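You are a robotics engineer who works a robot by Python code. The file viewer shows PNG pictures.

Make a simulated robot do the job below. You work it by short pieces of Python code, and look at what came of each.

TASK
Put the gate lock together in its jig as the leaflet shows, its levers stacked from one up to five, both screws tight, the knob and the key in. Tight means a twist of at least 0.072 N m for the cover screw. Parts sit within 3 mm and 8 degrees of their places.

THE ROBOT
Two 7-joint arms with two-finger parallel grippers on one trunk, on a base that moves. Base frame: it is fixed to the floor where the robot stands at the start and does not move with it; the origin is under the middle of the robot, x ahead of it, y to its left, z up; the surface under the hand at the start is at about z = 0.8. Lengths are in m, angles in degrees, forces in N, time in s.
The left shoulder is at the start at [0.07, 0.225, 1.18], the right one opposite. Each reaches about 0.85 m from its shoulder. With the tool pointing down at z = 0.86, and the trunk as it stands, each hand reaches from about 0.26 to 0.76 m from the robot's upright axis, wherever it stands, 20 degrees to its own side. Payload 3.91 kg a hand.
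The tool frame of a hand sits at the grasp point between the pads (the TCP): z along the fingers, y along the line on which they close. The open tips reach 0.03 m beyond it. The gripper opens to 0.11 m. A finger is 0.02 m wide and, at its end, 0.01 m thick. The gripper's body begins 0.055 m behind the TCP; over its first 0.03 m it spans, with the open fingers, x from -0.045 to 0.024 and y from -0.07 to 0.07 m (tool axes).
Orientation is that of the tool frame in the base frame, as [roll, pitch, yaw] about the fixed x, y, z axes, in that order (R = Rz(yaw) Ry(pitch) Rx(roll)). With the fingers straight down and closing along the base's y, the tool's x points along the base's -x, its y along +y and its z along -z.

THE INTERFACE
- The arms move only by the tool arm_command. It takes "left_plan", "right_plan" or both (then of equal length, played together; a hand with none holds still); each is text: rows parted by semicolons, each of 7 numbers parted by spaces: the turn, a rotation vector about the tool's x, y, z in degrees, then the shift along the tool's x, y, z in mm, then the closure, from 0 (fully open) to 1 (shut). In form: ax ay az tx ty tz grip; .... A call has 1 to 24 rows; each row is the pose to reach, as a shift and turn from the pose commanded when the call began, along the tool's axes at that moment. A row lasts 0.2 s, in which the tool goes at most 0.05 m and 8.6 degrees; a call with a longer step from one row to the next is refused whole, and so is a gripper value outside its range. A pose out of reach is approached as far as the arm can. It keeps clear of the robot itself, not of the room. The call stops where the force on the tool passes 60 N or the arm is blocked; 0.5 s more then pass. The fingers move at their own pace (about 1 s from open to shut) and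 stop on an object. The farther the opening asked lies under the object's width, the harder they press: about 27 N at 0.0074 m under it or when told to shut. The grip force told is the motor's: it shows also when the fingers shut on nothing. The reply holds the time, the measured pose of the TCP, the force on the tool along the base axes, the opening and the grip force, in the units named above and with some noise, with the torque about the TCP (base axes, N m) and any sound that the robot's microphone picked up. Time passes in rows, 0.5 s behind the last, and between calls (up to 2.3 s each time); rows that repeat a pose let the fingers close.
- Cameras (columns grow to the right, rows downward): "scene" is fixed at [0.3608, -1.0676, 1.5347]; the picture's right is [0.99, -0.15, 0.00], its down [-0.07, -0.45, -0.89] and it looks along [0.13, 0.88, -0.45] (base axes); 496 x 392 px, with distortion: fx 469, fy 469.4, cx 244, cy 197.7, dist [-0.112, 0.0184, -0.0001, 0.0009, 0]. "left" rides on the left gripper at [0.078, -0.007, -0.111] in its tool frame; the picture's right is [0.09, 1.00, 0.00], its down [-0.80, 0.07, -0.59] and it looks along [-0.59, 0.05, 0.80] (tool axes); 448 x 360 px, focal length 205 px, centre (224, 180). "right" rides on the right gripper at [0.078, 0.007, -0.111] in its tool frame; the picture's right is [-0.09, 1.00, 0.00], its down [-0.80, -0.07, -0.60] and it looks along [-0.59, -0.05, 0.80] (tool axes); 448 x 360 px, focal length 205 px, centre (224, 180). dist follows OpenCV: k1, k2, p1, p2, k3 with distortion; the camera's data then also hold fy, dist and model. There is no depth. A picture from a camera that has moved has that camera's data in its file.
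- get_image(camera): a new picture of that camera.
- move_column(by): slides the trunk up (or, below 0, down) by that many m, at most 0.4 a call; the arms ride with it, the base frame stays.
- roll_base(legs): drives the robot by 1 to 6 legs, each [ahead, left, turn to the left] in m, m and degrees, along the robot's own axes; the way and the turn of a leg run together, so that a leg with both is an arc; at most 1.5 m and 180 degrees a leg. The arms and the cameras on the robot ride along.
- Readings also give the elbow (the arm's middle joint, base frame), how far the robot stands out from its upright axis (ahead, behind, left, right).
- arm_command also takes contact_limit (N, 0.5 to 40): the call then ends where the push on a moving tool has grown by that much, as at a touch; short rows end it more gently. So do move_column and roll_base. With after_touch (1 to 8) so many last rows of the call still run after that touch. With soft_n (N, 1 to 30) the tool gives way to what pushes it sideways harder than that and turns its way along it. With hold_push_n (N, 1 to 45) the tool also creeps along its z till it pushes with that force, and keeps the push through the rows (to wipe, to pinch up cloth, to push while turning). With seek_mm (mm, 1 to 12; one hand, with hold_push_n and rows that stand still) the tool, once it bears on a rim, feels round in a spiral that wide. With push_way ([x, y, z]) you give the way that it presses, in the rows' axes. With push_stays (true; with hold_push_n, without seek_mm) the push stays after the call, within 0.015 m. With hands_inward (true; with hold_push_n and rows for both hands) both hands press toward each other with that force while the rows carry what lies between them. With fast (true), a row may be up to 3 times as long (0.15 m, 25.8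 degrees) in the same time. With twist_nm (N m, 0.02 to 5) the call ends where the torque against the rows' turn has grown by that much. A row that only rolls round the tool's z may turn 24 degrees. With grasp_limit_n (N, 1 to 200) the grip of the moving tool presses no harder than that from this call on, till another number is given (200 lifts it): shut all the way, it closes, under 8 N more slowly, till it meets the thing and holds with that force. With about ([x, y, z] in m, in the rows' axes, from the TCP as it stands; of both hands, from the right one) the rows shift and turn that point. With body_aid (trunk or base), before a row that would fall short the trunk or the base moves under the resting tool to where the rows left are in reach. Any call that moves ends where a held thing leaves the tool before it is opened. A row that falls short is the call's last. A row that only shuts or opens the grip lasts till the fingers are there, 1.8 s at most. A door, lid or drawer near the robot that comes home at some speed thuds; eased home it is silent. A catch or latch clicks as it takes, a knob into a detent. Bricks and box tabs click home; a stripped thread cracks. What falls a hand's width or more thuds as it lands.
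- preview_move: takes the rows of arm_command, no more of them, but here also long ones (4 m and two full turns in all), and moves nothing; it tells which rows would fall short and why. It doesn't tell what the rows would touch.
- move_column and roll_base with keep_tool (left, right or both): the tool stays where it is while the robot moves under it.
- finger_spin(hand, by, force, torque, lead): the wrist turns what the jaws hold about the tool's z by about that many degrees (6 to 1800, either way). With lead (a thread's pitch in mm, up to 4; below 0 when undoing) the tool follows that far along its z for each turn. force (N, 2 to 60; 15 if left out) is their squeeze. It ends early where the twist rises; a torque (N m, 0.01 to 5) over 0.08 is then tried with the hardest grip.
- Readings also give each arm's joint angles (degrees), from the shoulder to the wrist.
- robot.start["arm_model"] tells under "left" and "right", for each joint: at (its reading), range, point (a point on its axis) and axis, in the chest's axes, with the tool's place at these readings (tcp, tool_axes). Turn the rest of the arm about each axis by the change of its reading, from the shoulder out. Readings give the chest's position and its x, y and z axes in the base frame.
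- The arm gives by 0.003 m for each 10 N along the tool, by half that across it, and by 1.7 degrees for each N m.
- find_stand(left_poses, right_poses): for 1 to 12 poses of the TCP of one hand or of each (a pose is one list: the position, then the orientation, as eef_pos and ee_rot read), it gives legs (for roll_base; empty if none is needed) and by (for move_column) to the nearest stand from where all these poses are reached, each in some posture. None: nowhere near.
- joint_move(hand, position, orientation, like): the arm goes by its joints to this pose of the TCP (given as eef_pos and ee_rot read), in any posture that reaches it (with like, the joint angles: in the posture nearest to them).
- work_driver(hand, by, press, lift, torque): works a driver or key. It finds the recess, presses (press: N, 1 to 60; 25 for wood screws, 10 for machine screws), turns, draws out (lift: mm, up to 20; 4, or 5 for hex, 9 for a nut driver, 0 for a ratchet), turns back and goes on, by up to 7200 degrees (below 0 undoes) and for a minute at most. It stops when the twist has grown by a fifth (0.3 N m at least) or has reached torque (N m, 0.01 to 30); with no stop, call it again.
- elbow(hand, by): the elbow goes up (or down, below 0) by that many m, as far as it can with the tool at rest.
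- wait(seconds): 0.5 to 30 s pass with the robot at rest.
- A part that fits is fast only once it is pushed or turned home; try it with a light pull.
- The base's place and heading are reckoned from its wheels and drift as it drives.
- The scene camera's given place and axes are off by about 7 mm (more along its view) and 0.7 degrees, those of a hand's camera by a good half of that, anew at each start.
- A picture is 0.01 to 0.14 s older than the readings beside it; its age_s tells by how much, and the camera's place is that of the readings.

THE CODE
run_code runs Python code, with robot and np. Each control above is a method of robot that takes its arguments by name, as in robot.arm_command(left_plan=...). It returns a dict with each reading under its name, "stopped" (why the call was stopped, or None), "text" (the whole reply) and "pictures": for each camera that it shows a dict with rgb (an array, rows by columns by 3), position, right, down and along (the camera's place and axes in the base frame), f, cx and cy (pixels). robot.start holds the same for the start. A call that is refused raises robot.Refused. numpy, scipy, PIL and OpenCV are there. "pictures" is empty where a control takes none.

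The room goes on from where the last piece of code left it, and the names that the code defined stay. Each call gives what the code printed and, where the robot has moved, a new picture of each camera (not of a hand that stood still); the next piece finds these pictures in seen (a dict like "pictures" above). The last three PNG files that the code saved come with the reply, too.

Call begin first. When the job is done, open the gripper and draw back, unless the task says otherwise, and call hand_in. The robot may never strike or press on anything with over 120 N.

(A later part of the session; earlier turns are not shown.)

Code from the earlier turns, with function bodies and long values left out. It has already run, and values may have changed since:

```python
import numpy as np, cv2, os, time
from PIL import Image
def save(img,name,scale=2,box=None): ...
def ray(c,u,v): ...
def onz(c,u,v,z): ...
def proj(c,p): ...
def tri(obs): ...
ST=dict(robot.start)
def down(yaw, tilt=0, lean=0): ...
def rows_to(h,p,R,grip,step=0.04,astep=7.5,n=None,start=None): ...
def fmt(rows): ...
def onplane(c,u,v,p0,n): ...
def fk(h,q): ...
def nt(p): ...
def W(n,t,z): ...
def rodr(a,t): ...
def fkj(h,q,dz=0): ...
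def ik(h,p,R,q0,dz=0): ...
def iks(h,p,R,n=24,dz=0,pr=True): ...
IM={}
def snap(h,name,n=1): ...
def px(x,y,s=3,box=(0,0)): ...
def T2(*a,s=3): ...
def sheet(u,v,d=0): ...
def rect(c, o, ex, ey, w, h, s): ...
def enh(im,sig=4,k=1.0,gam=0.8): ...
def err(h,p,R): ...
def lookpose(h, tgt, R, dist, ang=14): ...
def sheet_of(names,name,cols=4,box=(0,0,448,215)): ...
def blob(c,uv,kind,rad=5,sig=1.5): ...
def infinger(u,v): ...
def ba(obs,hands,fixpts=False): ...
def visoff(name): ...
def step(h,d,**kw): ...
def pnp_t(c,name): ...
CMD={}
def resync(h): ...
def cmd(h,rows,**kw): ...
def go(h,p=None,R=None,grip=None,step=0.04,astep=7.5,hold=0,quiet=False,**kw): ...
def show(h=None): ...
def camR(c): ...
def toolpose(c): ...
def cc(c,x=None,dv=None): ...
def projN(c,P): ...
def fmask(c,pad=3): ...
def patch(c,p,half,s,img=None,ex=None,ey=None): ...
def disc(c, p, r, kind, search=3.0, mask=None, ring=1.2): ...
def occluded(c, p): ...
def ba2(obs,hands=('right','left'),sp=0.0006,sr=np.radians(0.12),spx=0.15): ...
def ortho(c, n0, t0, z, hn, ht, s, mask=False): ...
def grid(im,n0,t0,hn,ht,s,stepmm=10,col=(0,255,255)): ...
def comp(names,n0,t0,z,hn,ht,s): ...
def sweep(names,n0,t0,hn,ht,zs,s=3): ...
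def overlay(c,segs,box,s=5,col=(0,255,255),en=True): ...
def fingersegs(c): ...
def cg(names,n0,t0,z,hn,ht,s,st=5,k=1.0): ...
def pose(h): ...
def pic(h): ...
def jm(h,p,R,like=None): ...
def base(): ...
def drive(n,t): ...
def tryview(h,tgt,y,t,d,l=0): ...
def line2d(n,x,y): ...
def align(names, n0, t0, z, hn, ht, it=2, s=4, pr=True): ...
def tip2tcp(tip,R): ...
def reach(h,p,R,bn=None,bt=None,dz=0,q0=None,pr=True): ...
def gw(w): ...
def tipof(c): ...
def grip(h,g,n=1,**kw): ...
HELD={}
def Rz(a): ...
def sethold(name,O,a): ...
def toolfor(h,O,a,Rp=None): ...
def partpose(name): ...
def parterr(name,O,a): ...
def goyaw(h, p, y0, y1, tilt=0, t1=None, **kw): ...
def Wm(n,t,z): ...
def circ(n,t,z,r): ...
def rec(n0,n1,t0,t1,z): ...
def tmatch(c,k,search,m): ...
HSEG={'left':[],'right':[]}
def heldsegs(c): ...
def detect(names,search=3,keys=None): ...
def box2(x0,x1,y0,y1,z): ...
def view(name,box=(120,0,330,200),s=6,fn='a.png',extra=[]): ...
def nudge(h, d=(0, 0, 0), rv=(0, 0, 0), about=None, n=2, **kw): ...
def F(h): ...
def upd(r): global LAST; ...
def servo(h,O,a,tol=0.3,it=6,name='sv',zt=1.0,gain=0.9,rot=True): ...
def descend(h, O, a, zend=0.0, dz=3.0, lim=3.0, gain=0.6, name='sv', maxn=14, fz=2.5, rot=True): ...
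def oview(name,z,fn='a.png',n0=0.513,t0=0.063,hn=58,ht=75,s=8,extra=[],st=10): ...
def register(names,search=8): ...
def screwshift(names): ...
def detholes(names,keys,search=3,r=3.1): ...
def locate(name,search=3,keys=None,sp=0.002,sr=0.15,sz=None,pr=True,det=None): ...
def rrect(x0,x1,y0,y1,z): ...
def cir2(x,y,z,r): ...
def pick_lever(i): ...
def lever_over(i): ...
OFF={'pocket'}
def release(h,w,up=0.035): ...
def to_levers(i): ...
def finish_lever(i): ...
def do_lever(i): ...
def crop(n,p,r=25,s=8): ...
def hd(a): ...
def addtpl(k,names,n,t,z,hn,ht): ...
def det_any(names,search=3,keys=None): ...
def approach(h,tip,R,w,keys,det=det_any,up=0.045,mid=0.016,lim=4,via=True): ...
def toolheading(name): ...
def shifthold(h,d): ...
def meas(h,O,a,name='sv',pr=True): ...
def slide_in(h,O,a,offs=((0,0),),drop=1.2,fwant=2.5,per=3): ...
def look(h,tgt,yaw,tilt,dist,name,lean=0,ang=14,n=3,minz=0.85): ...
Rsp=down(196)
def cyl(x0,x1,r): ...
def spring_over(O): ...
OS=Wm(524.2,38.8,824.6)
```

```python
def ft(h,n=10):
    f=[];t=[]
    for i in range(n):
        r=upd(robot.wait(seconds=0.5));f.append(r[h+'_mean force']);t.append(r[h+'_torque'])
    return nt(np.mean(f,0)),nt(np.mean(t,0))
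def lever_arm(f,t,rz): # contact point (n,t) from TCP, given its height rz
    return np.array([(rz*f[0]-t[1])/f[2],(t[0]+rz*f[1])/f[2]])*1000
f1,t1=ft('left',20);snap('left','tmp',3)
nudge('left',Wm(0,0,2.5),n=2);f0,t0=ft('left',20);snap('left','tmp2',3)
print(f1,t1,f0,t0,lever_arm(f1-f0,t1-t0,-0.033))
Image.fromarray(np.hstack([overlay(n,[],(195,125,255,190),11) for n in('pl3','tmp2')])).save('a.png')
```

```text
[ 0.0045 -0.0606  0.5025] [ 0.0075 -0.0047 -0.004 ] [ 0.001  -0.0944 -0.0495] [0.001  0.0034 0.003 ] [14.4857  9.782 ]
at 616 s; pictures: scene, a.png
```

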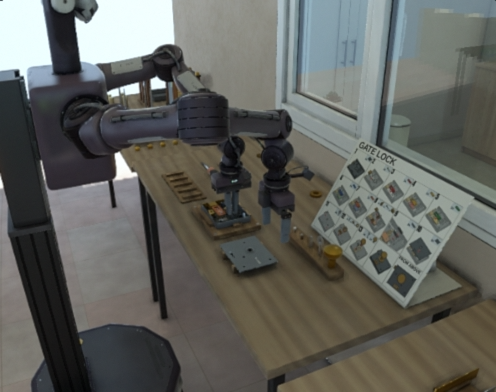

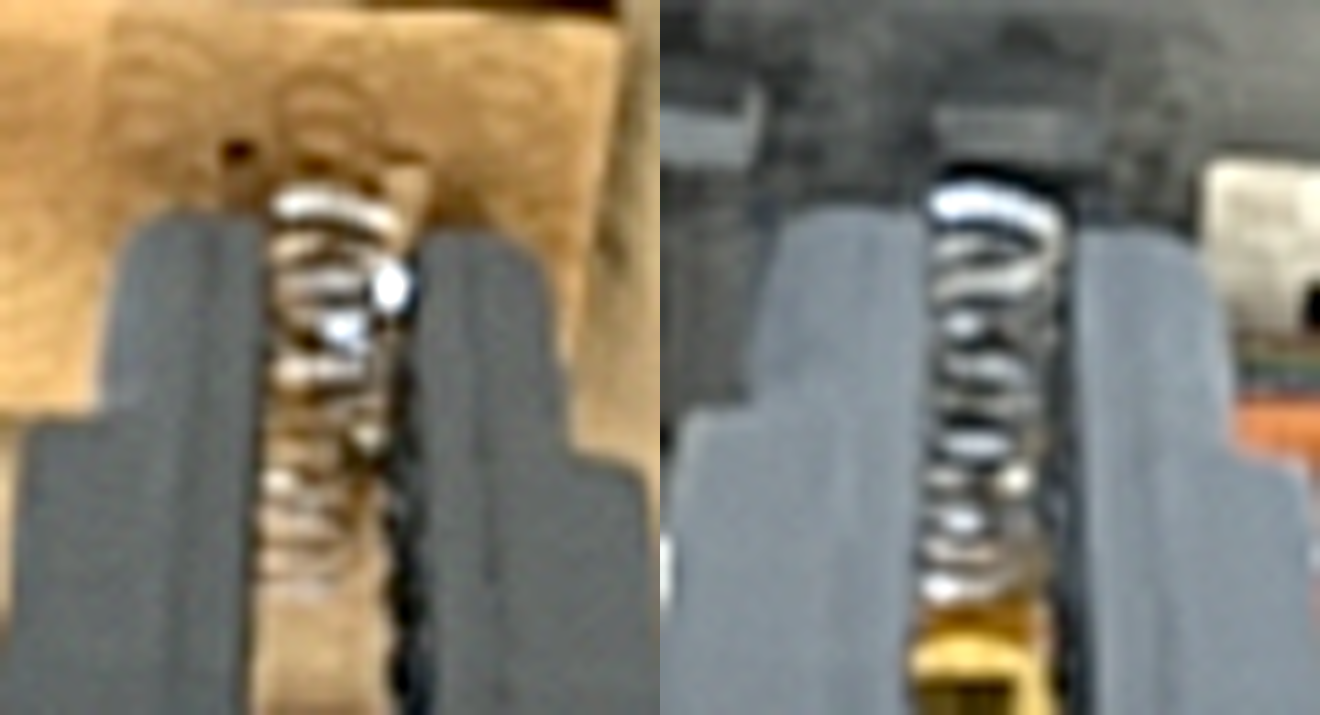

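```python
OS=Wm(523.9,38.3,824.6)
servo('left',OS+[0,0,0.0118],90,it=4,tol=0.3,rot=False)
en=descend('left',OS,90,zend=8,dz=1.0,lim=2.0,fz=1.0,rot=False)
if -en[2]>9: ok=slide_in('left',OS,90,offs=((0,0.4),(0,0.8),(0,1.2)),fwant=1.5,per=3)
view('sv',(170,100,280,195),9);
```

```text
locate sFR:0.2 sNR:0.2 bR:0.0 dv [-0.8  2.1  1. ] [-0.01  0.01 -0.01]
 err [-0.47  0.74 -1.08] rot [ 0.04 -0.25  0.21] F [0.3 0.  0.4]
 err [-0.59  0.58 -0.67] rot [ 0.04 -0.27  0.22] F [-0.4 -0.3  0. ]
 err [ 0.01  0.29 -0.04] rot [ 0.01 -0.24  0.18] F [-0.4 -0.1 -0.6]
 left 11.9 err [0.   0.29] rot [ 0.01 -0.24  0.19] F [-0.4 -0.1 -0.6] T [ 0.02 -0.01  0.02] 
 left 10.9 err [ 0.44 -0.57] rot [ 0.05 -0.23  0.17] F [ 0.5 -0.2  0.2] T [-0.    0.02 -0.04] 
 left 9.5 err [ 0.54 -0.19] rot [ 0.09 -0.27  0.22] F [ 0.1 -0.1  0.2] T [ 0.01  0.03 -0.01] 
 left 8.6 err [-0.61  0.16] rot [ 0.01 -0.23  0.26] F [-0.4 -0.2 -0.1] T [-0.01 -0.02 -0.02] 
 left 8.4 err [ 0.28 -0.36] rot [ 0.06 -0.27  0.2 ] F [-0.   0.3  0. ] T [-0.02  0.01 -0.01] 
 left 8.3 err [ 0.33 -0.4 ] rot [ 0.05 -0.27  0.2 ] F [0.  0.1 0.2] T [0.02 0.01 0.  ]
at 621 s; pictures: scene, left, a.png
```

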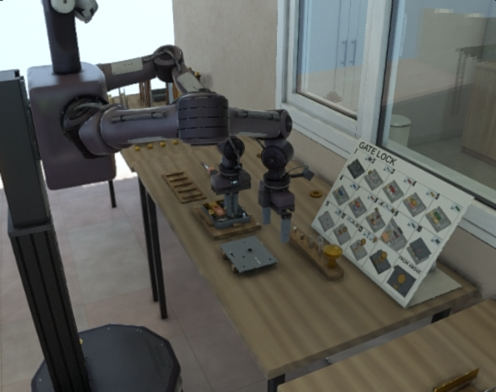

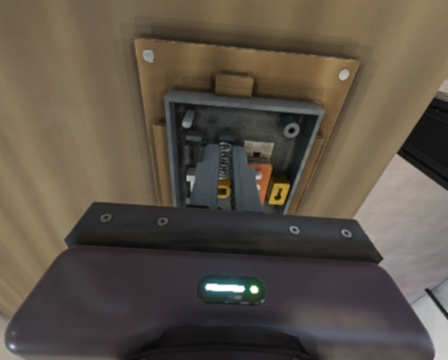

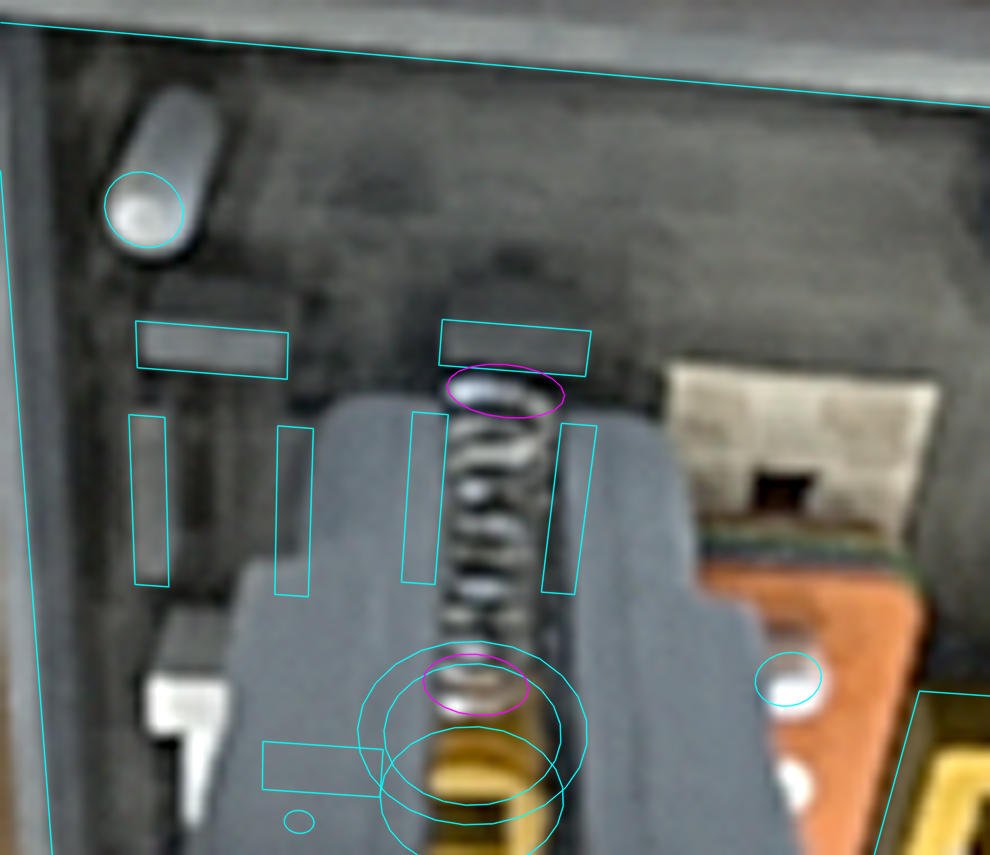

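```python
OS=Wm(523.7,38.7,824.6)
en=descend('left',OS,90,zend=3.7,dz=1.5,lim=2.5,fz=1.5,rot=False)
def release2(h,w,d,up=0.035):
    p,R=CMD[h];s=R.inv().apply(d)*1000
    cmd(h,[[0,0,0,*s,gw(w)]]*4);show(h);HSEG[h]=[]
    go(h,CMD[h][0]+[0,0,up],step=0.012,contact_limit=6,hold=1,quiet=True)
if -en[2]<6:
    release2('left',0.0125,Wm(0.8,0,0));HELD.pop('left',None)
    go('left',grip=gw(0.06),quiet=True);look('left',W(0.53,0.04,0.825),150,-14,0.19,'i');locate('i');oview('i',0.826,n0=0.535,t0=0.05,hn=35,ht=50,s=12)
```

```text
left 8.3 err [ 0.12 -0.01] rot [ 0.05 -0.27  0.2 ] F [0.  0.1 0.2] T [0.02 0.01 0.  ] 
 left 6.7 err [-0.47 -0.54] rot [ 0.07 -0.26  0.2 ] F [-0.2 -0.5 -0.2] T [-0.02 -0.02 -0.01] 
 left 5.6 err [-0.44 -0.21] rot [ 0.03 -0.24  0.24] F [-0.1  0.2 -0.5] T [-0.02  0.01 -0.04] 
 left 3.4 err [-0.56  0.28] rot [ 0.04 -0.26  0.22] F [ 0.1 -0.6  0. ] T [ 0.01  0.03 -0.01] 
left nt [0.525  0.0335 0.8568] yaw 105.8 z [-0.005  0.004 -1.   ] F [-0.3  0.1  0.1] T [-0.02, -0.01, 0.0] w 0.013 gf 0.1 q [ 102  -10 -122   77  -60   19  -92] | stop None
locate sFL:0.3 sNR:0.1 bR:0.0 ribA:0.2 stop1:0.6 stop2:0.1 dv [-1.5  1.5  0.4] [-0.02  0.01  0.04]
at 630 s; pictures: scene, left, a.png
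```

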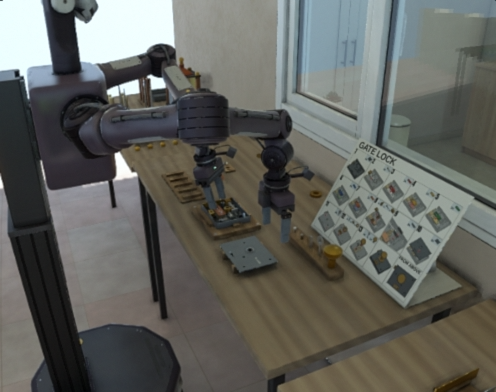

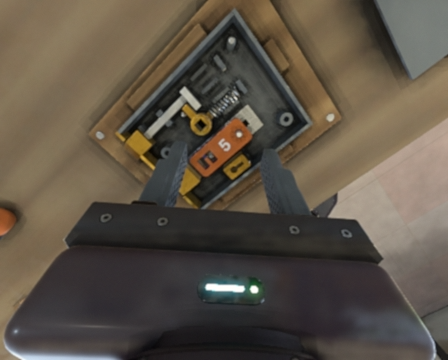

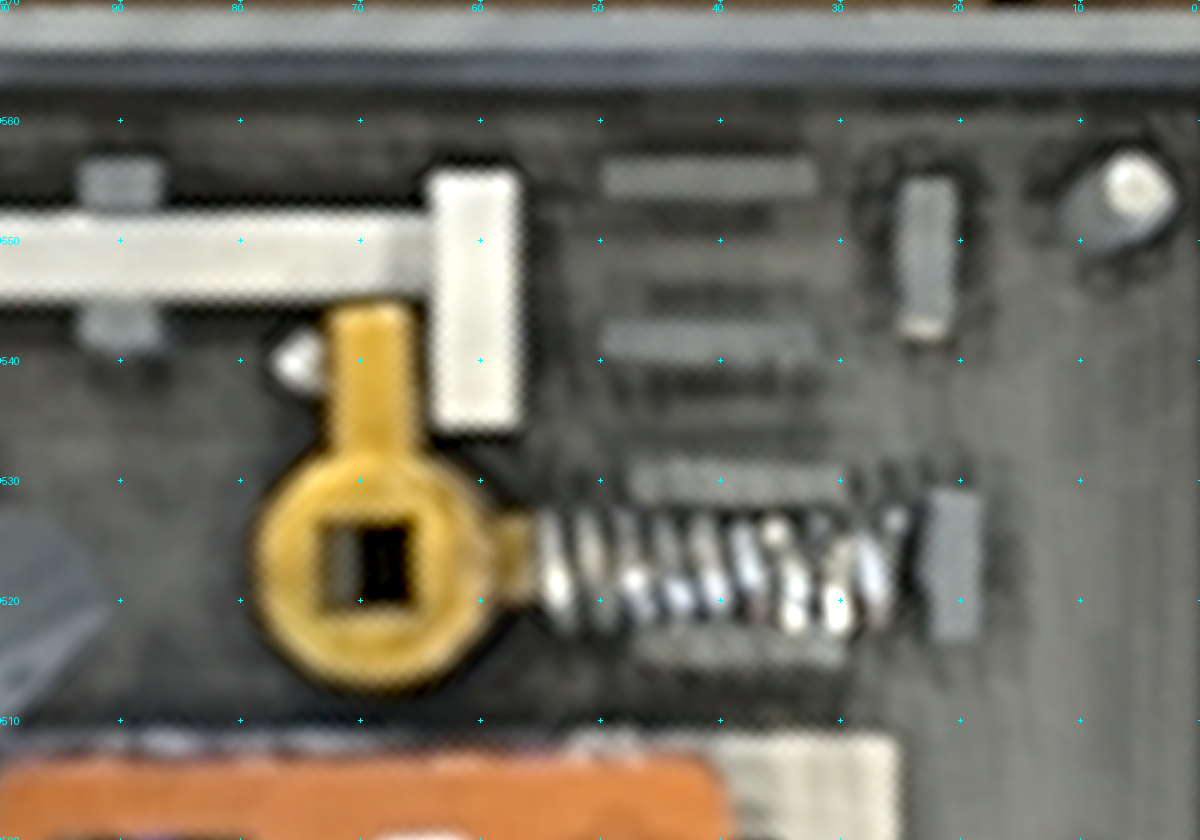

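```python
OFF.add('ribB')
V=['i']
for i,v in enumerate([(196,-14,0.19),(196,8,0.2),(240,-10,0.2)]):
    look('left',W(0.535,0.055,0.83),*v,'o%d'%i);locate('o%d'%i);V.append('o%d'%i)
print('spring top',sweep(V[1:],0.523,0.039,2.5,10,np.arange(0.82,0.84,0.0005)))
Image.fromarray(cg(V,0.538,0.075,0.832,28,62,11)).save('a.png')
S2=Wm(671.5,452.8,812.6)
go('left',W(0.64,0.40,0.90),down(196),grip=gw(0.03),quiet=True)
dv=approach('left',S2+Wm(3,0,-1.6),Rsp,0.02,['trayR','trayL'],lim=3);show('left')
grid(enh(ortho('pl',0.672,0.44,0.8127,25,50,10),8),0.672,0.44,25,50,10,5).save('b.png')
```

```text
locate sFL:0.1 sFR:0.2 sNL:0.1 bL:0.1 ribA:0.1 stop1:0.1 stop2:0.3 dv [0.3 1.7 0.9] [ 0.01  0.01 -0.04]
locate sFL:0.2 sFR:0.3 sNL:0.2 bL:0.1 bR:0.1 ribA:0.5 stop1:0.1 stop2:0.3 dv [-0.4  1.5  0.9] [-0.    0.01  0.05]
locate sFR:0.3 sNL:0.1 bL:0.0 bR:0.2 ribA:0.2 stop1:0.1 stop2:0.1 dv [-0.5  1.5  0. ] [0.02 0.02 0.13]
spring top (np.float64(0.8285), np.float32(0.58))
locate trayR:0.1 dv [-0.7 -0.9  0.1] [-0.    0.   -0.01]
 tip err [ -0.3  -0.3 -16.4] [ 0.2 -0.3  0.6]
locate trayR:0.1 dv [-1.7 -1.1  0.2] [-0.01  0.   -0.02]
 tip err [0.8 2.4 0.2] [-0.3  0.2 -0.2]
 tip err [-0.6 -0.1  0.1] [ 0.  -0.6 -0.3]
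left nt [0.6774 0.4545 0.8407] yaw 196.1 z [-0.  0. -1.] F [ 0.  -0.6 -0.3] T [0.02, 0.01, 0.0] w 0.02 gf 0.2 q [  95   32 -127   55  -63   22  -62] | stop None
at 643 s; pictures: scene, left, a.png, b.png
```

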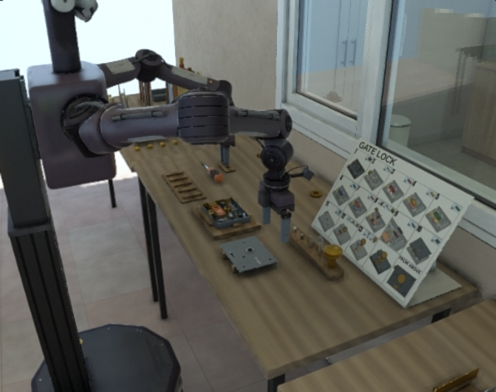

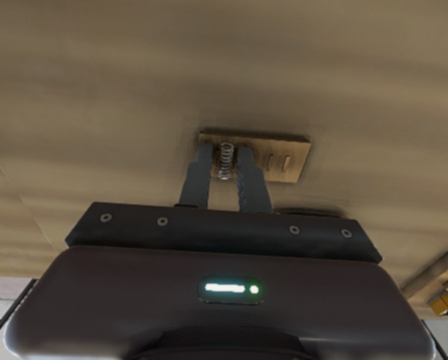

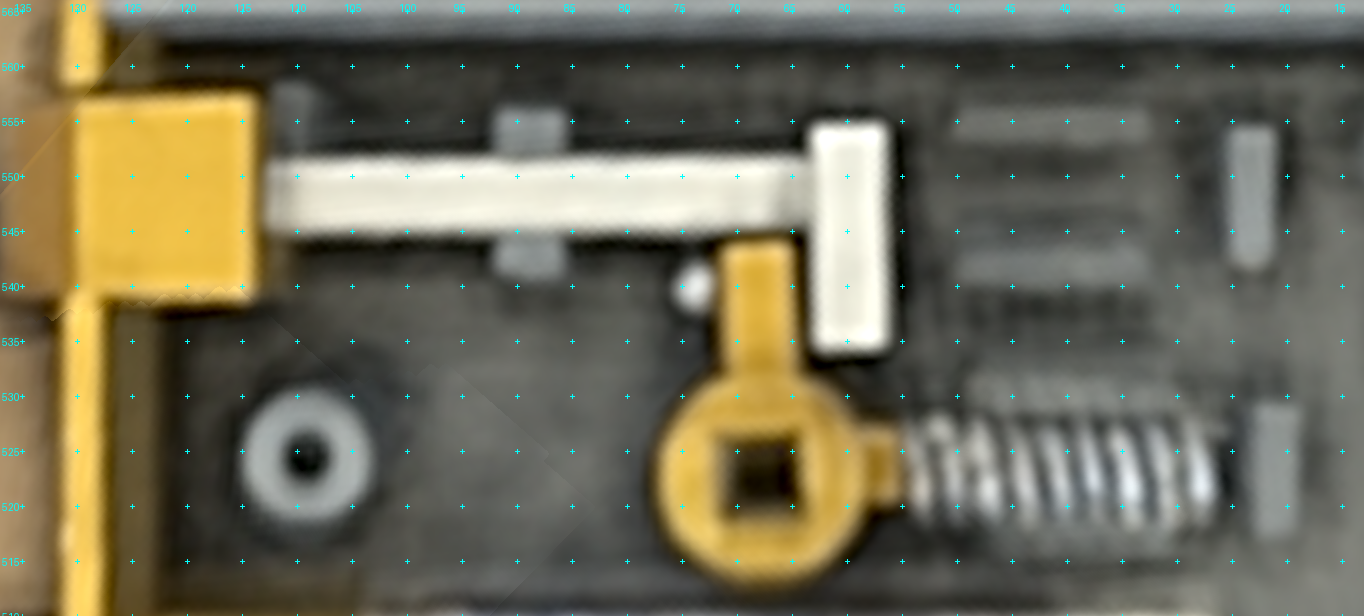

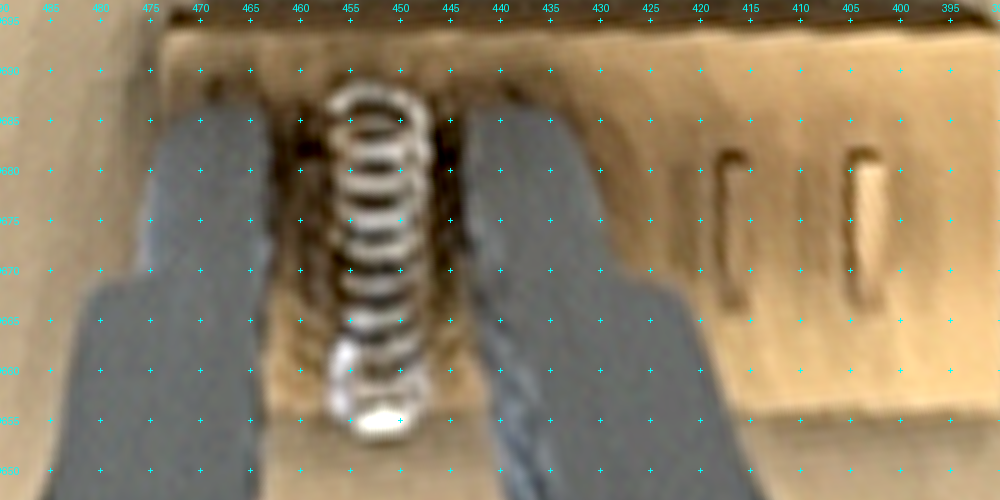

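```python
IM['spA']=IM['tmp2']
grip('left',1.0,2);snap('left','pl2',3);IM['pl2']['dv']=dv.copy()
go('left',CMD['left'][0]+[0,0,0.02],step=0.007,hold=1);snap('left','pl3',3)
sethold('pl2',Wm(671.3,452.5,812.6),toolheading('pl2')+180);print(HELD['left'][0])
HELD['left']=(np.array([-0.0028,-0.0003,0.0288]),HELD['left'][1]);HSEG['left']=cyl(-15.3,15.3,5)
Image.fromarray(np.hstack([overlay(n,[(x,(255,0,255)) for x in heldsegs(cc(n))],(195,125,255,190),11) for n in('spA','pl3')])).save('a.png')
```

```text
left nt [0.6768 0.4533 0.8406] yaw 196.1 z [ 0.    -0.002 -1.   ] F [-0.5 -2.2  0.2] T [-0.04, 0.01, 0.07] w 0.0168 gf 10.5 q [  94   31 -127   54  -63   23  -62] | stop None
left nt [0.6764 0.4542 0.858 ] yaw 196.2 z [ 0.002 -0.002 -1.   ] F [0.2 0.  1.1] T [-0.02, 0.03, 0.01] w 0.0087 gf 0.0 q [  97   32 -126   56  -65   23  -63] | stop stopped in row 4 (left hand): the held thing left the tool; the commanded pose is now the measured one
held at [-3.6 -0.9 28.4]
[-0.0036 -0.0009  0.0284]
at 645 s; pictures: scene, left, a.png
```

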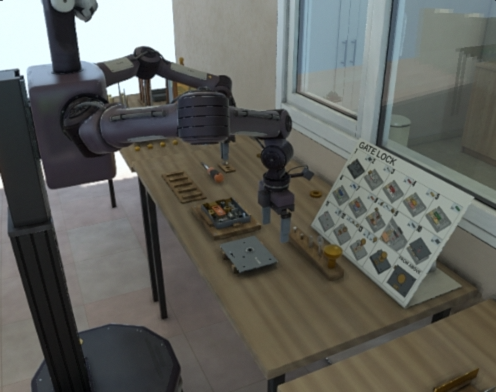

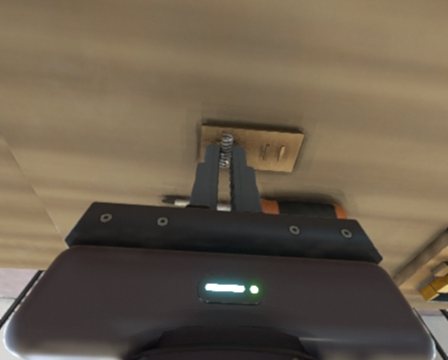

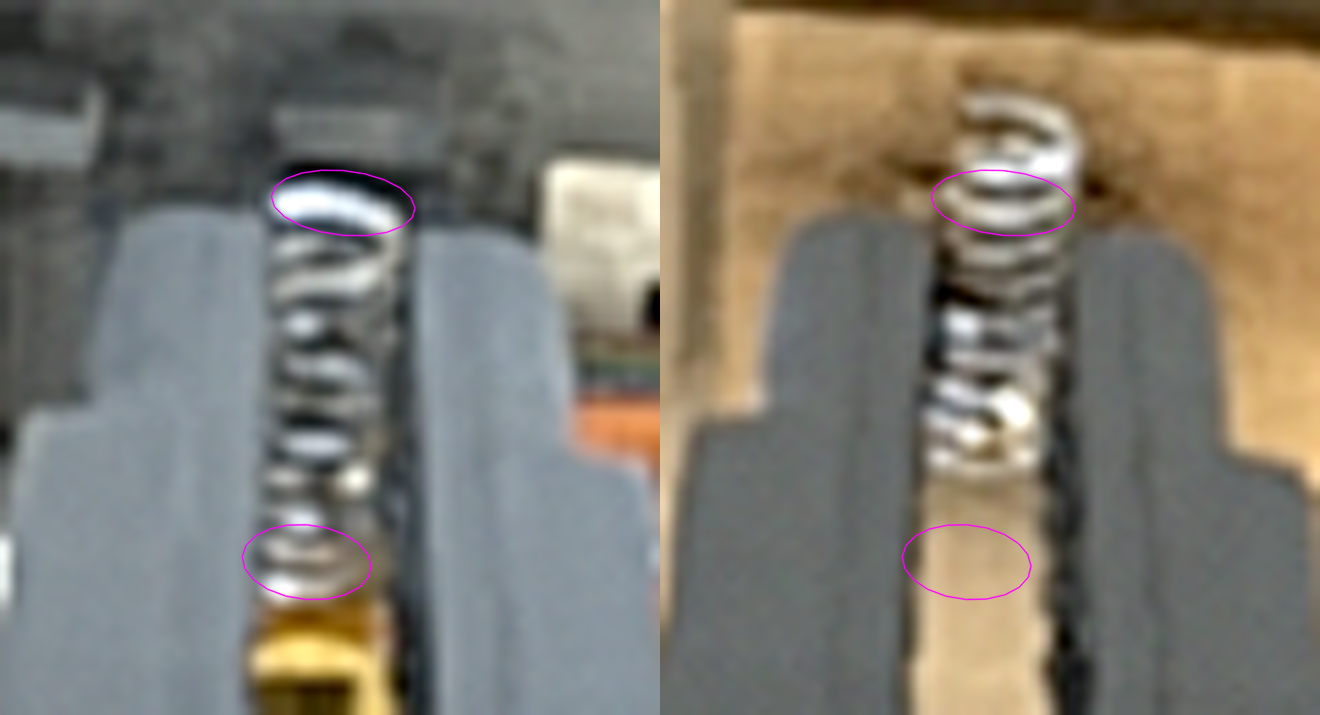

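```python
grip('left',gw(0.0135),2)
dv=approach('left',S2+Wm(3,0,1.0),Rsp,0.0135,['trayR','trayL'],lim=3,mid=0.01,via=False)
for i in range(6):
    r=nudge('left',Wm(0,0,-0.8),n=3,contact_limit=2.0);snap('left','pl',2);c=locate('pl',3,['trayR','trayL'],det=det_any,sp=0.0015,sz=0.0006,pr=False)
    print((nt(tipof(c))*1000).round(1),F('left'),bool(r['stopped']))
    if r['stopped'] or F('left')[2]>0.8: break
grid(enh(ortho('pl',0.672,0.44,0.8127,25,50,10),8),0.672,0.44,25,50,10,5).save('b.png')
```

```text
left nt [0.6761 0.4551 0.8574] yaw 196.2 z [ 0.    -0.002 -1.   ] F [-0.   0.6 -0.4] T [0.01, 0.02, 0.01] w 0.0136 gf 0.1 q [  96   32 -126   55  -65   23  -63] | stop None
locate trayR:0.1 dv [-1.1 -1.3  0.2] [-0.01  0.   -0.01]
 tip err [ -0.1   0.9 -10.1] [-0.2  0.6  0.8]
locate trayR:0.1 dv [-1.1 -1.4  0.2] [-0.01 -0.   -0.01]
 tip err [ 1.3 -0.3  0.1] [-0.6 -0.8 -1. ]
 tip err [ 0.6  0.  -0.7] [-1.  -0.6  0.5]
[674.3 453.7 813.5] [ 0.1  0.3 -0.2] False
[675.1 452.9 813.5] [0.  0.1 0.3] False
[675.1 453.1 811.9] [-0.3  0.2 -0.3] False
[674.2 453.7 811.6] [ 0.   0.3 -0.2] False
[674.2 453.8 811.2] [-0.1 -0.9  0.7] True
at 653 s; pictures: scene, left, b.png
```

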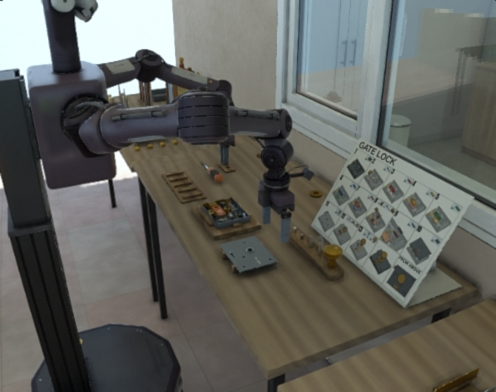

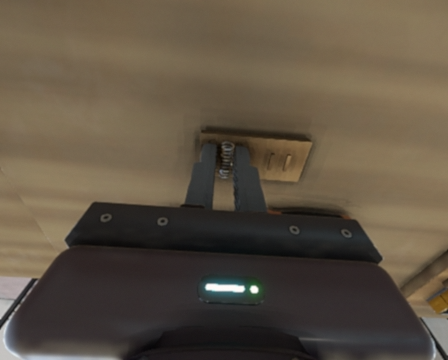

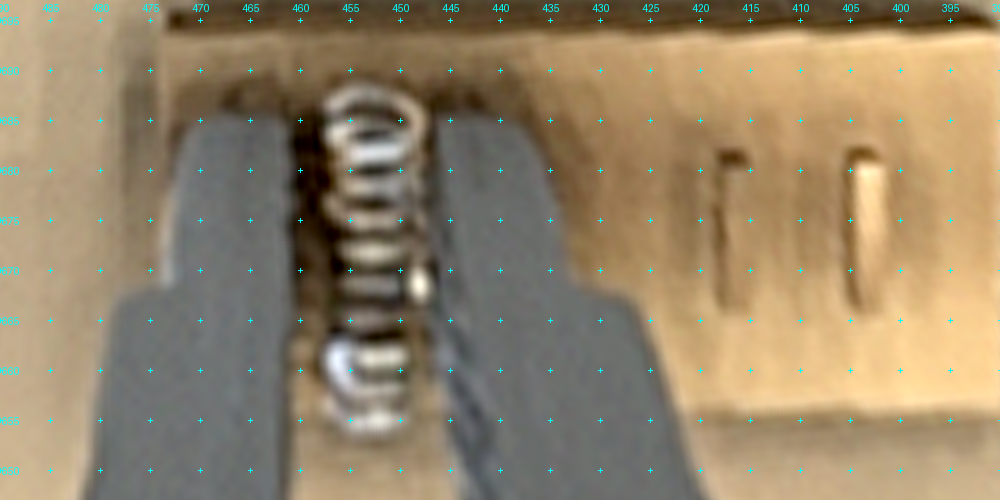

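```python
nudge('left',Wm(0,-1.0,0.2),n=3)
snap('left','pl',2);c=locate('pl',3,['trayR','trayL'],det=det_any,sp=0.0015,sz=0.0006,pr=False);print((nt(tipof(c))*1000).round(1),F('left'));dv=IM['pl']['dv'].copy()
grip('left',1.0,2);snap('left','pl2',3);IM['pl2']['dv']=dv.copy()
if ST['left_grip_width']<0.011:
    go('left',CMD['left'][0]+[0,0,0.02],step=0.007,hold=1);snap('left','pl3',3)
    sethold('pl2',Wm(671.3,452.5,812.6),toolheading('pl2')+180)
    HELD['left']=(np.array([-0.0028,-0.0003,0.0288]),HELD['left'][1]);HSEG['left']=cyl(-15.3,15.3,5)
    Image.fromarray(np.hstack([overlay(n,[(x,(255,0,255)) for x in heldsegs(cc(n))],(195,125,255,190),11) for n in('spA','pl3')])).save('a.png')
```

```text
[674.1 452.7 810.8] [-0.1  1.3  0.5]
left nt [0.6755 0.4537 0.84  ] yaw 196.1 z [-0.002 -0.    -1.   ] F [ 0.9 -1.   0.5] T [0.01, 0.01, 0.0] w 0.0087 gf 14.2 q [  94   31 -126   54  -64   22  -63] | stop None
left nt [0.6747 0.4537 0.8612] yaw 196.2 z [-0.002 -0.    -1.   ] F [ 0.1 -0.8 -0.8] T [0.0, 0.03, -0.03] w 0.0087 gf 14.2 q [  97   32 -126   56  -66   22  -63] | stop None
held at [-3.4 -0.1 27.8]
at 655 s; pictures: scene, left, a.png
```

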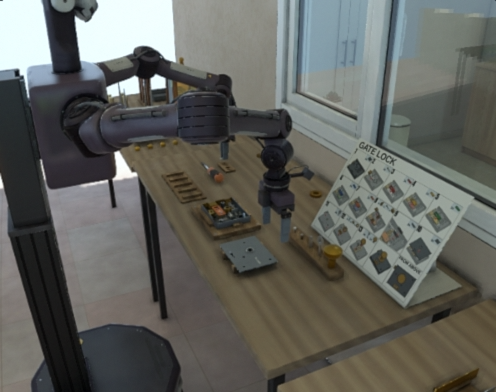

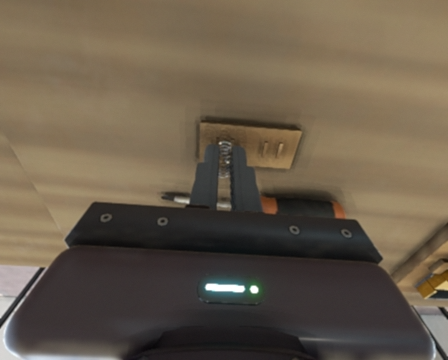

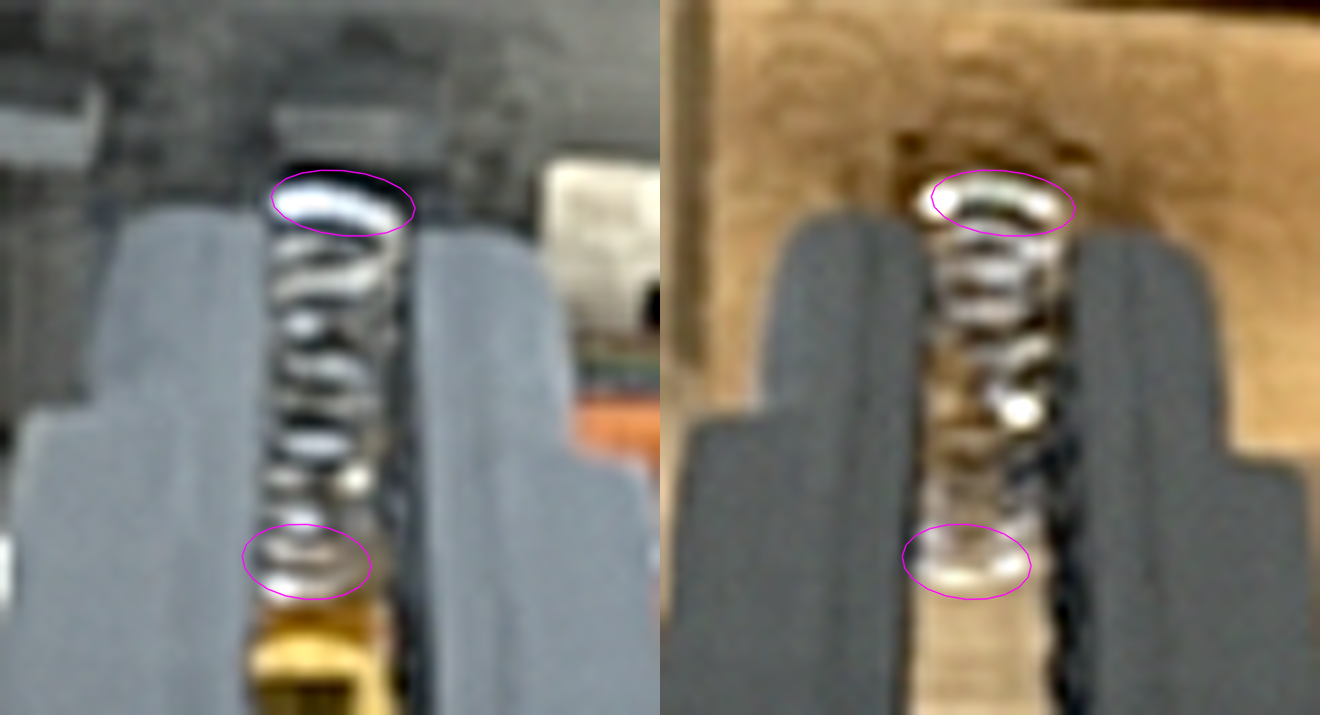

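```python
HELD['left']=(np.array([-0.0025,-0.0003,0.0283]),HELD['left'][1])
OS=Wm(547.7,39.3,824.6);spring_over(OS)
en=descend('left',OS,90,zend=10.9,dz=1.5,lim=2.0,fz=1.0,rot=False);view('sv',(170,100,280,195),9);
```

```text
locate sFR:0.3 sNR:0.3 bR:0.1 stop1:0.3 stop2:0.2 dv [-1.   1.8  0.4] [ 0.01 -0.   -0.08]
 err [  1.7   -2.35 -21.35] rot [0.   0.04 0.16] F [-0.5  0.7  0.1]
 err [-0.06  1.6  -1.22] rot [ 0.07  0.04 -0.01] F [ 0.2  0.1 -0.8]
 err [ 0.4   0.07 -0.31] rot [ 0.04 -0.02  0.04] F [ 0.2 -0.5 -0.6]
 left 17.3 err [0.4  0.08] rot [ 0.04 -0.02  0.04] F [ 0.2 -0.5 -0.6] T [-0.01 -0.01 -0.06] 
 left 15.7 err [-0.6   0.22] rot [0.06 0.04 0.04] F [ 0.1 -0.  -0.4] T [ 0.01 -0.    0.  ] 
 left 14.7 err [0.52 0.33] rot [0.06 0.06 0.06] F [ 0.2 -0.5  0.1] T [ 0.01 -0.03 -0.01] 
 left 13.1 err [0.04 0.49] rot [ 0.06  0.02 -0.01] F [ 0.4  0.1 -0.4] T [-0.01  0.01  0.01] 
 left 11.0 err [-0.18  1.08] rot [0.11 0.03 0.01] F [-0.1  0.   0. ] T [ 0.01 -0.    0.01]
at 665 s; pictures: scene, left, a.png
```

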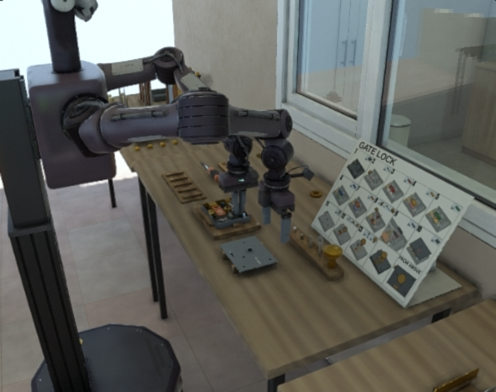

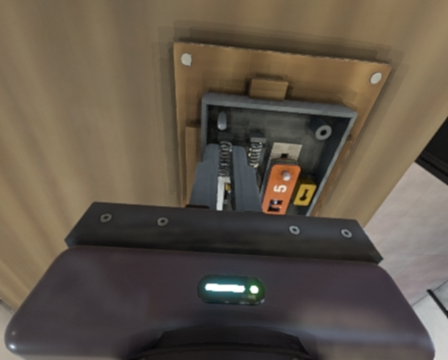

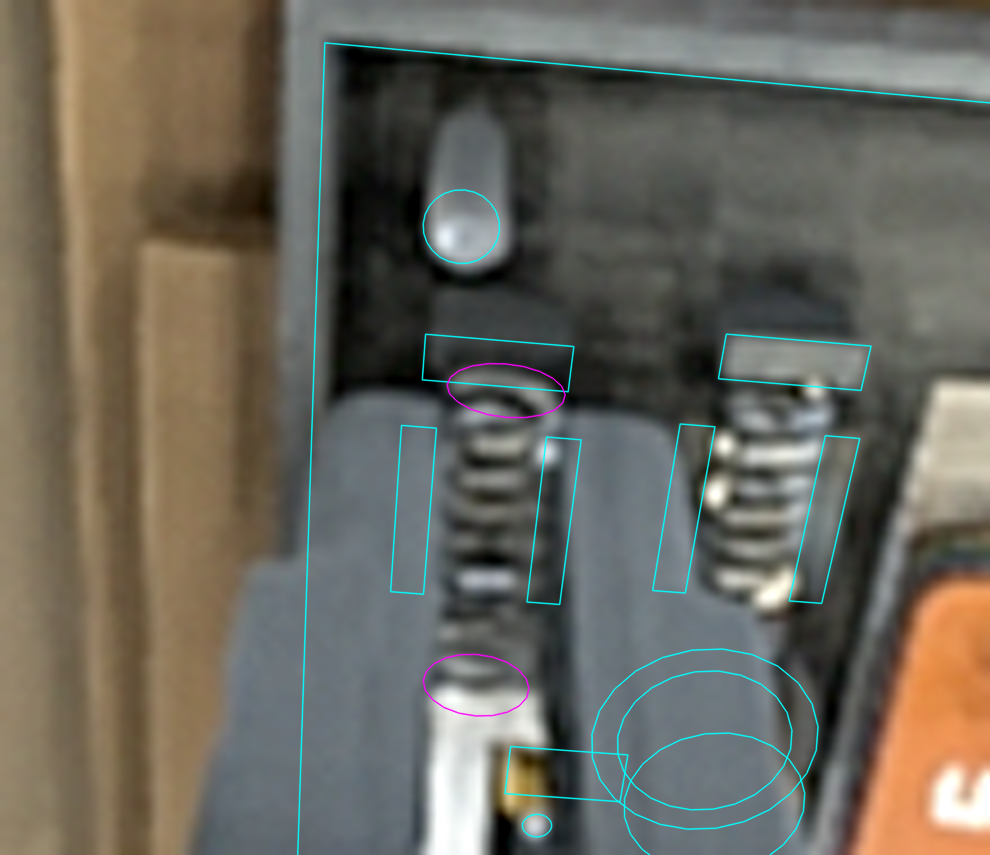

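```python
OS=Wm(547.7,41.7,824.6)
for i in range(7):
    en=meas('left',OS,90)
    if en[1]<0.25 or abs(F('left')[1])>2.5: break
    nudge('left',Wm(en[0]*0.5,min(en[1]*0.9,1.0),np.clip(en[2]+10.7,-0.5,0.5)*0.6),n=3,contact_limit=3)
OS=Wm(547.7,41.3,824.6)
en=descend('left',OS,90,zend=3.9,dz=1.3,lim=2.5,fz=1.5,rot=False);view('sv',(170,100,280,195),9);
```

```text
left 11.0 err [-0.18  3.48] rot [0.1 0.  0. ] F [-0.1  0.   0. ] T [ 0.01 -0.    0.01] 
 left 10.9 err [0.1  2.26] rot [ 0.1 -0.   0. ] F [ 0.2 -0.  -0.2] T [-0.02 -0.03 -0.02] 
 left 11.9 err [0.04 0.38] rot [0.  0.  0.1] F [-0.3  0.4  0.1] T [-0.03 -0.01  0.01] 
 left 10.7 err [-0.39  0.08] rot [0.1 0.  0. ] F [-0.  -0.2  0.4] T [-0.02  0.01  0.  ] 
 left 10.7 err [-0.39 -0.32] rot [0.13 0.04 0.01] F [-0.  -0.2  0.4] T [-0.02  0.01  0.  ] 
 left 10.6 err [-0.47  0.07] rot [0.12 0.04 0.01] F [-0.3 -0.   0.1] T [-0.02  0.02 -0.02] 
 left 8.9 err [-0.37 -0.22] rot [0.07 0.01 0.02] F [-0.1  0.  -0.2] T [0. 0. 0.] 
 left 7.9 err [ 0.36 -0.26] rot [0.1  0.03 0.04] F [-0.   0.2 -0.3] T [-0.04 -0.01  0.02] 
 left 6.9 err [-0.28 -0.1 ] rot [0.08 0.02 0.03] F [-0.3  0.1  0.2] T [-0.02 -0.01  0.01] 
 left 6.2 err [ 0.37 -0.69] rot [0.09 0.04 0.02] F [0.1 0.2 0.1] T [-0.01 -0.01  0.02] 
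 left 4.5 err [-0.06 -0.33] rot [0.04 0.04 0.  ] F [-0.2 -0.  -0.1] T [-0.03  0.01 -0.02] 
 left 3.6 err [ 0.51 -0.14] rot [0.06 0.09 0.04] F [ 0.9 -0.1  0.9] T [ 0.02 -0.06  0.04]
at 673 s; pictures: scene, left, a.png
```

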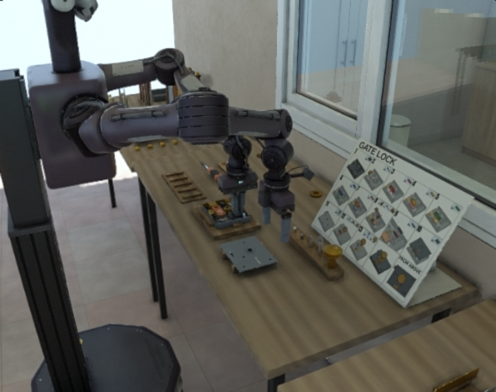

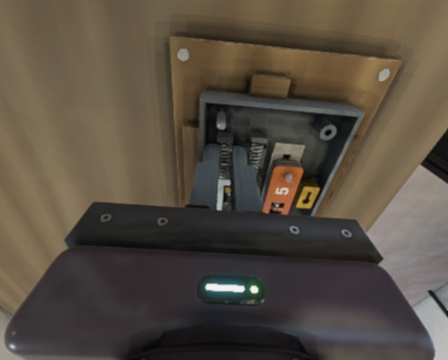

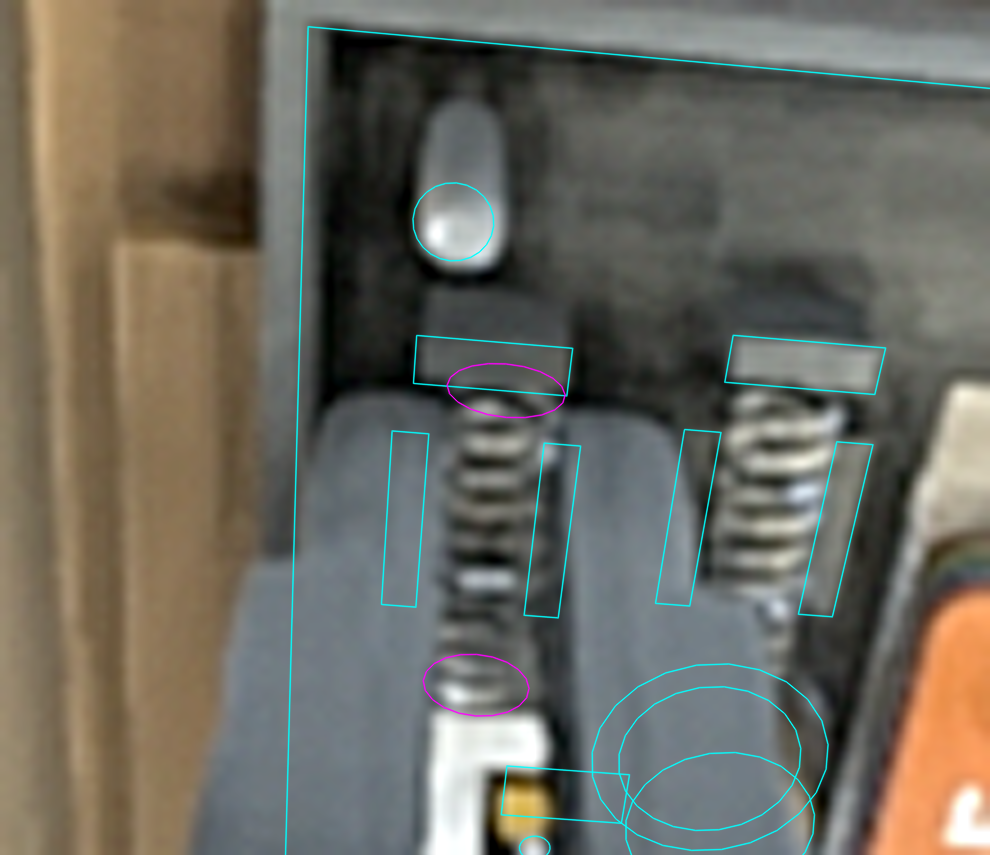

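```python
release2('left',0.0125,Wm(-0.3,0,0.2));HELD.pop('left',None)
go('left',grip=gw(0.1),quiet=True,grasp_limit_n=200);OFF.add('ribA')
V=[]
for i,v in enumerate([(120,-10,0.205),(160,-14,0.205),(196,-22,0.21),(196,8,0.21),(240,-10,0.205),(280,0,0.205)]):
    look('left',W(0.515,0.06,0.83),*v,'o%d'%i);locate('o%d'%i);V.append('o%d'%i)
INS=list(V)
zs=np.arange(0.82,0.845,0.0005)
print('spring tops',sweep(V,0.523,0.039,2.5,10,zs),sweep(V,0.5484,0.041,2.5,10,zs),'head',sweep(V,0.5486,0.122,10,10,zs),'flange',sweep(V,0.546,0.060,10,4,zs),'fol',sweep(V,0.523,0.0668,6,6,zs),'lever',sweep(V,0.4957,0.064,8,6,zs),'blk',sweep(V,0.472,0.0688,6,9,zs))
Image.fromarray(cg(V,0.513,0.068,0.831,58,78,8,10)).save('a.png')
Image.fromarray(overlay('o3',[],(150,30,310,160),7)).save('b.png')
```

```text
left nt [0.5485 0.036  0.8545] yaw 106.0 z [ 0.     0.002 -1.   ] F [-0.2  0.4  0.2] T [0.01, -0.01, 0.0] w 0.0127 gf 0.0 q [ 100  -10 -122   71  -60   20  -96] | stop None
locate sNR:0.5 sNL:0.9 bL:0.1 bR:0.1 stop1:0.4 stop2:0.5 dv [-0.5  1.1  0.2] [0.01 0.03 0.14]
locate sFL:0.5 sNR:0.5 bL:0.0 bR:0.1 stop1:0.4 stop2:0.2 dv [-0.7  1.4  0.2] [-0.01  0.01  0.08]
locate sFL:0.1 sFR:0.1 bL:0.0 bR:0.1 stop1:0.3 stop2:0.2 dv [-0.2  1.1  0.3] [-0.    0.01  0.12]
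locate sFR:0.3 bL:0.0 bR:0.2 stop1:0.2 stop2:0.2 dv [ 0.1 -0.  -0.5] [ 0.01 -0.02  0.02]
locate sFR:0.9 sNL:0.3 bL:0.1 bR:0.1 stop1:0.3 stop2:0.2 dv [0.2 1.2 0.5] [-0.01 -0.02  0.04]
locate sFR:0.1 sNR:0.2 bL:0.0 bR:0.0 stop1:0.4 stop2:0.0 dv [-0.8  1.2 -0.2] [0.   0.01 0.01]
spring tops (np.float64(0.828), np.float32(0.54)) (np.float64(0.8285), np.float32(0.69)) head (np.float64(0.833), np.float32(0.93)) flange (np.float64(0.832), np.float32(0.97)) fol (np.float64(0.8375), np.float32(0.93)) lever (np.float64(0.8345), np.float32(0.99)) blk (np.float64(0.835), np.float32(0.96))
at 687 s; pictures: scene, left, a.png, b.png
```

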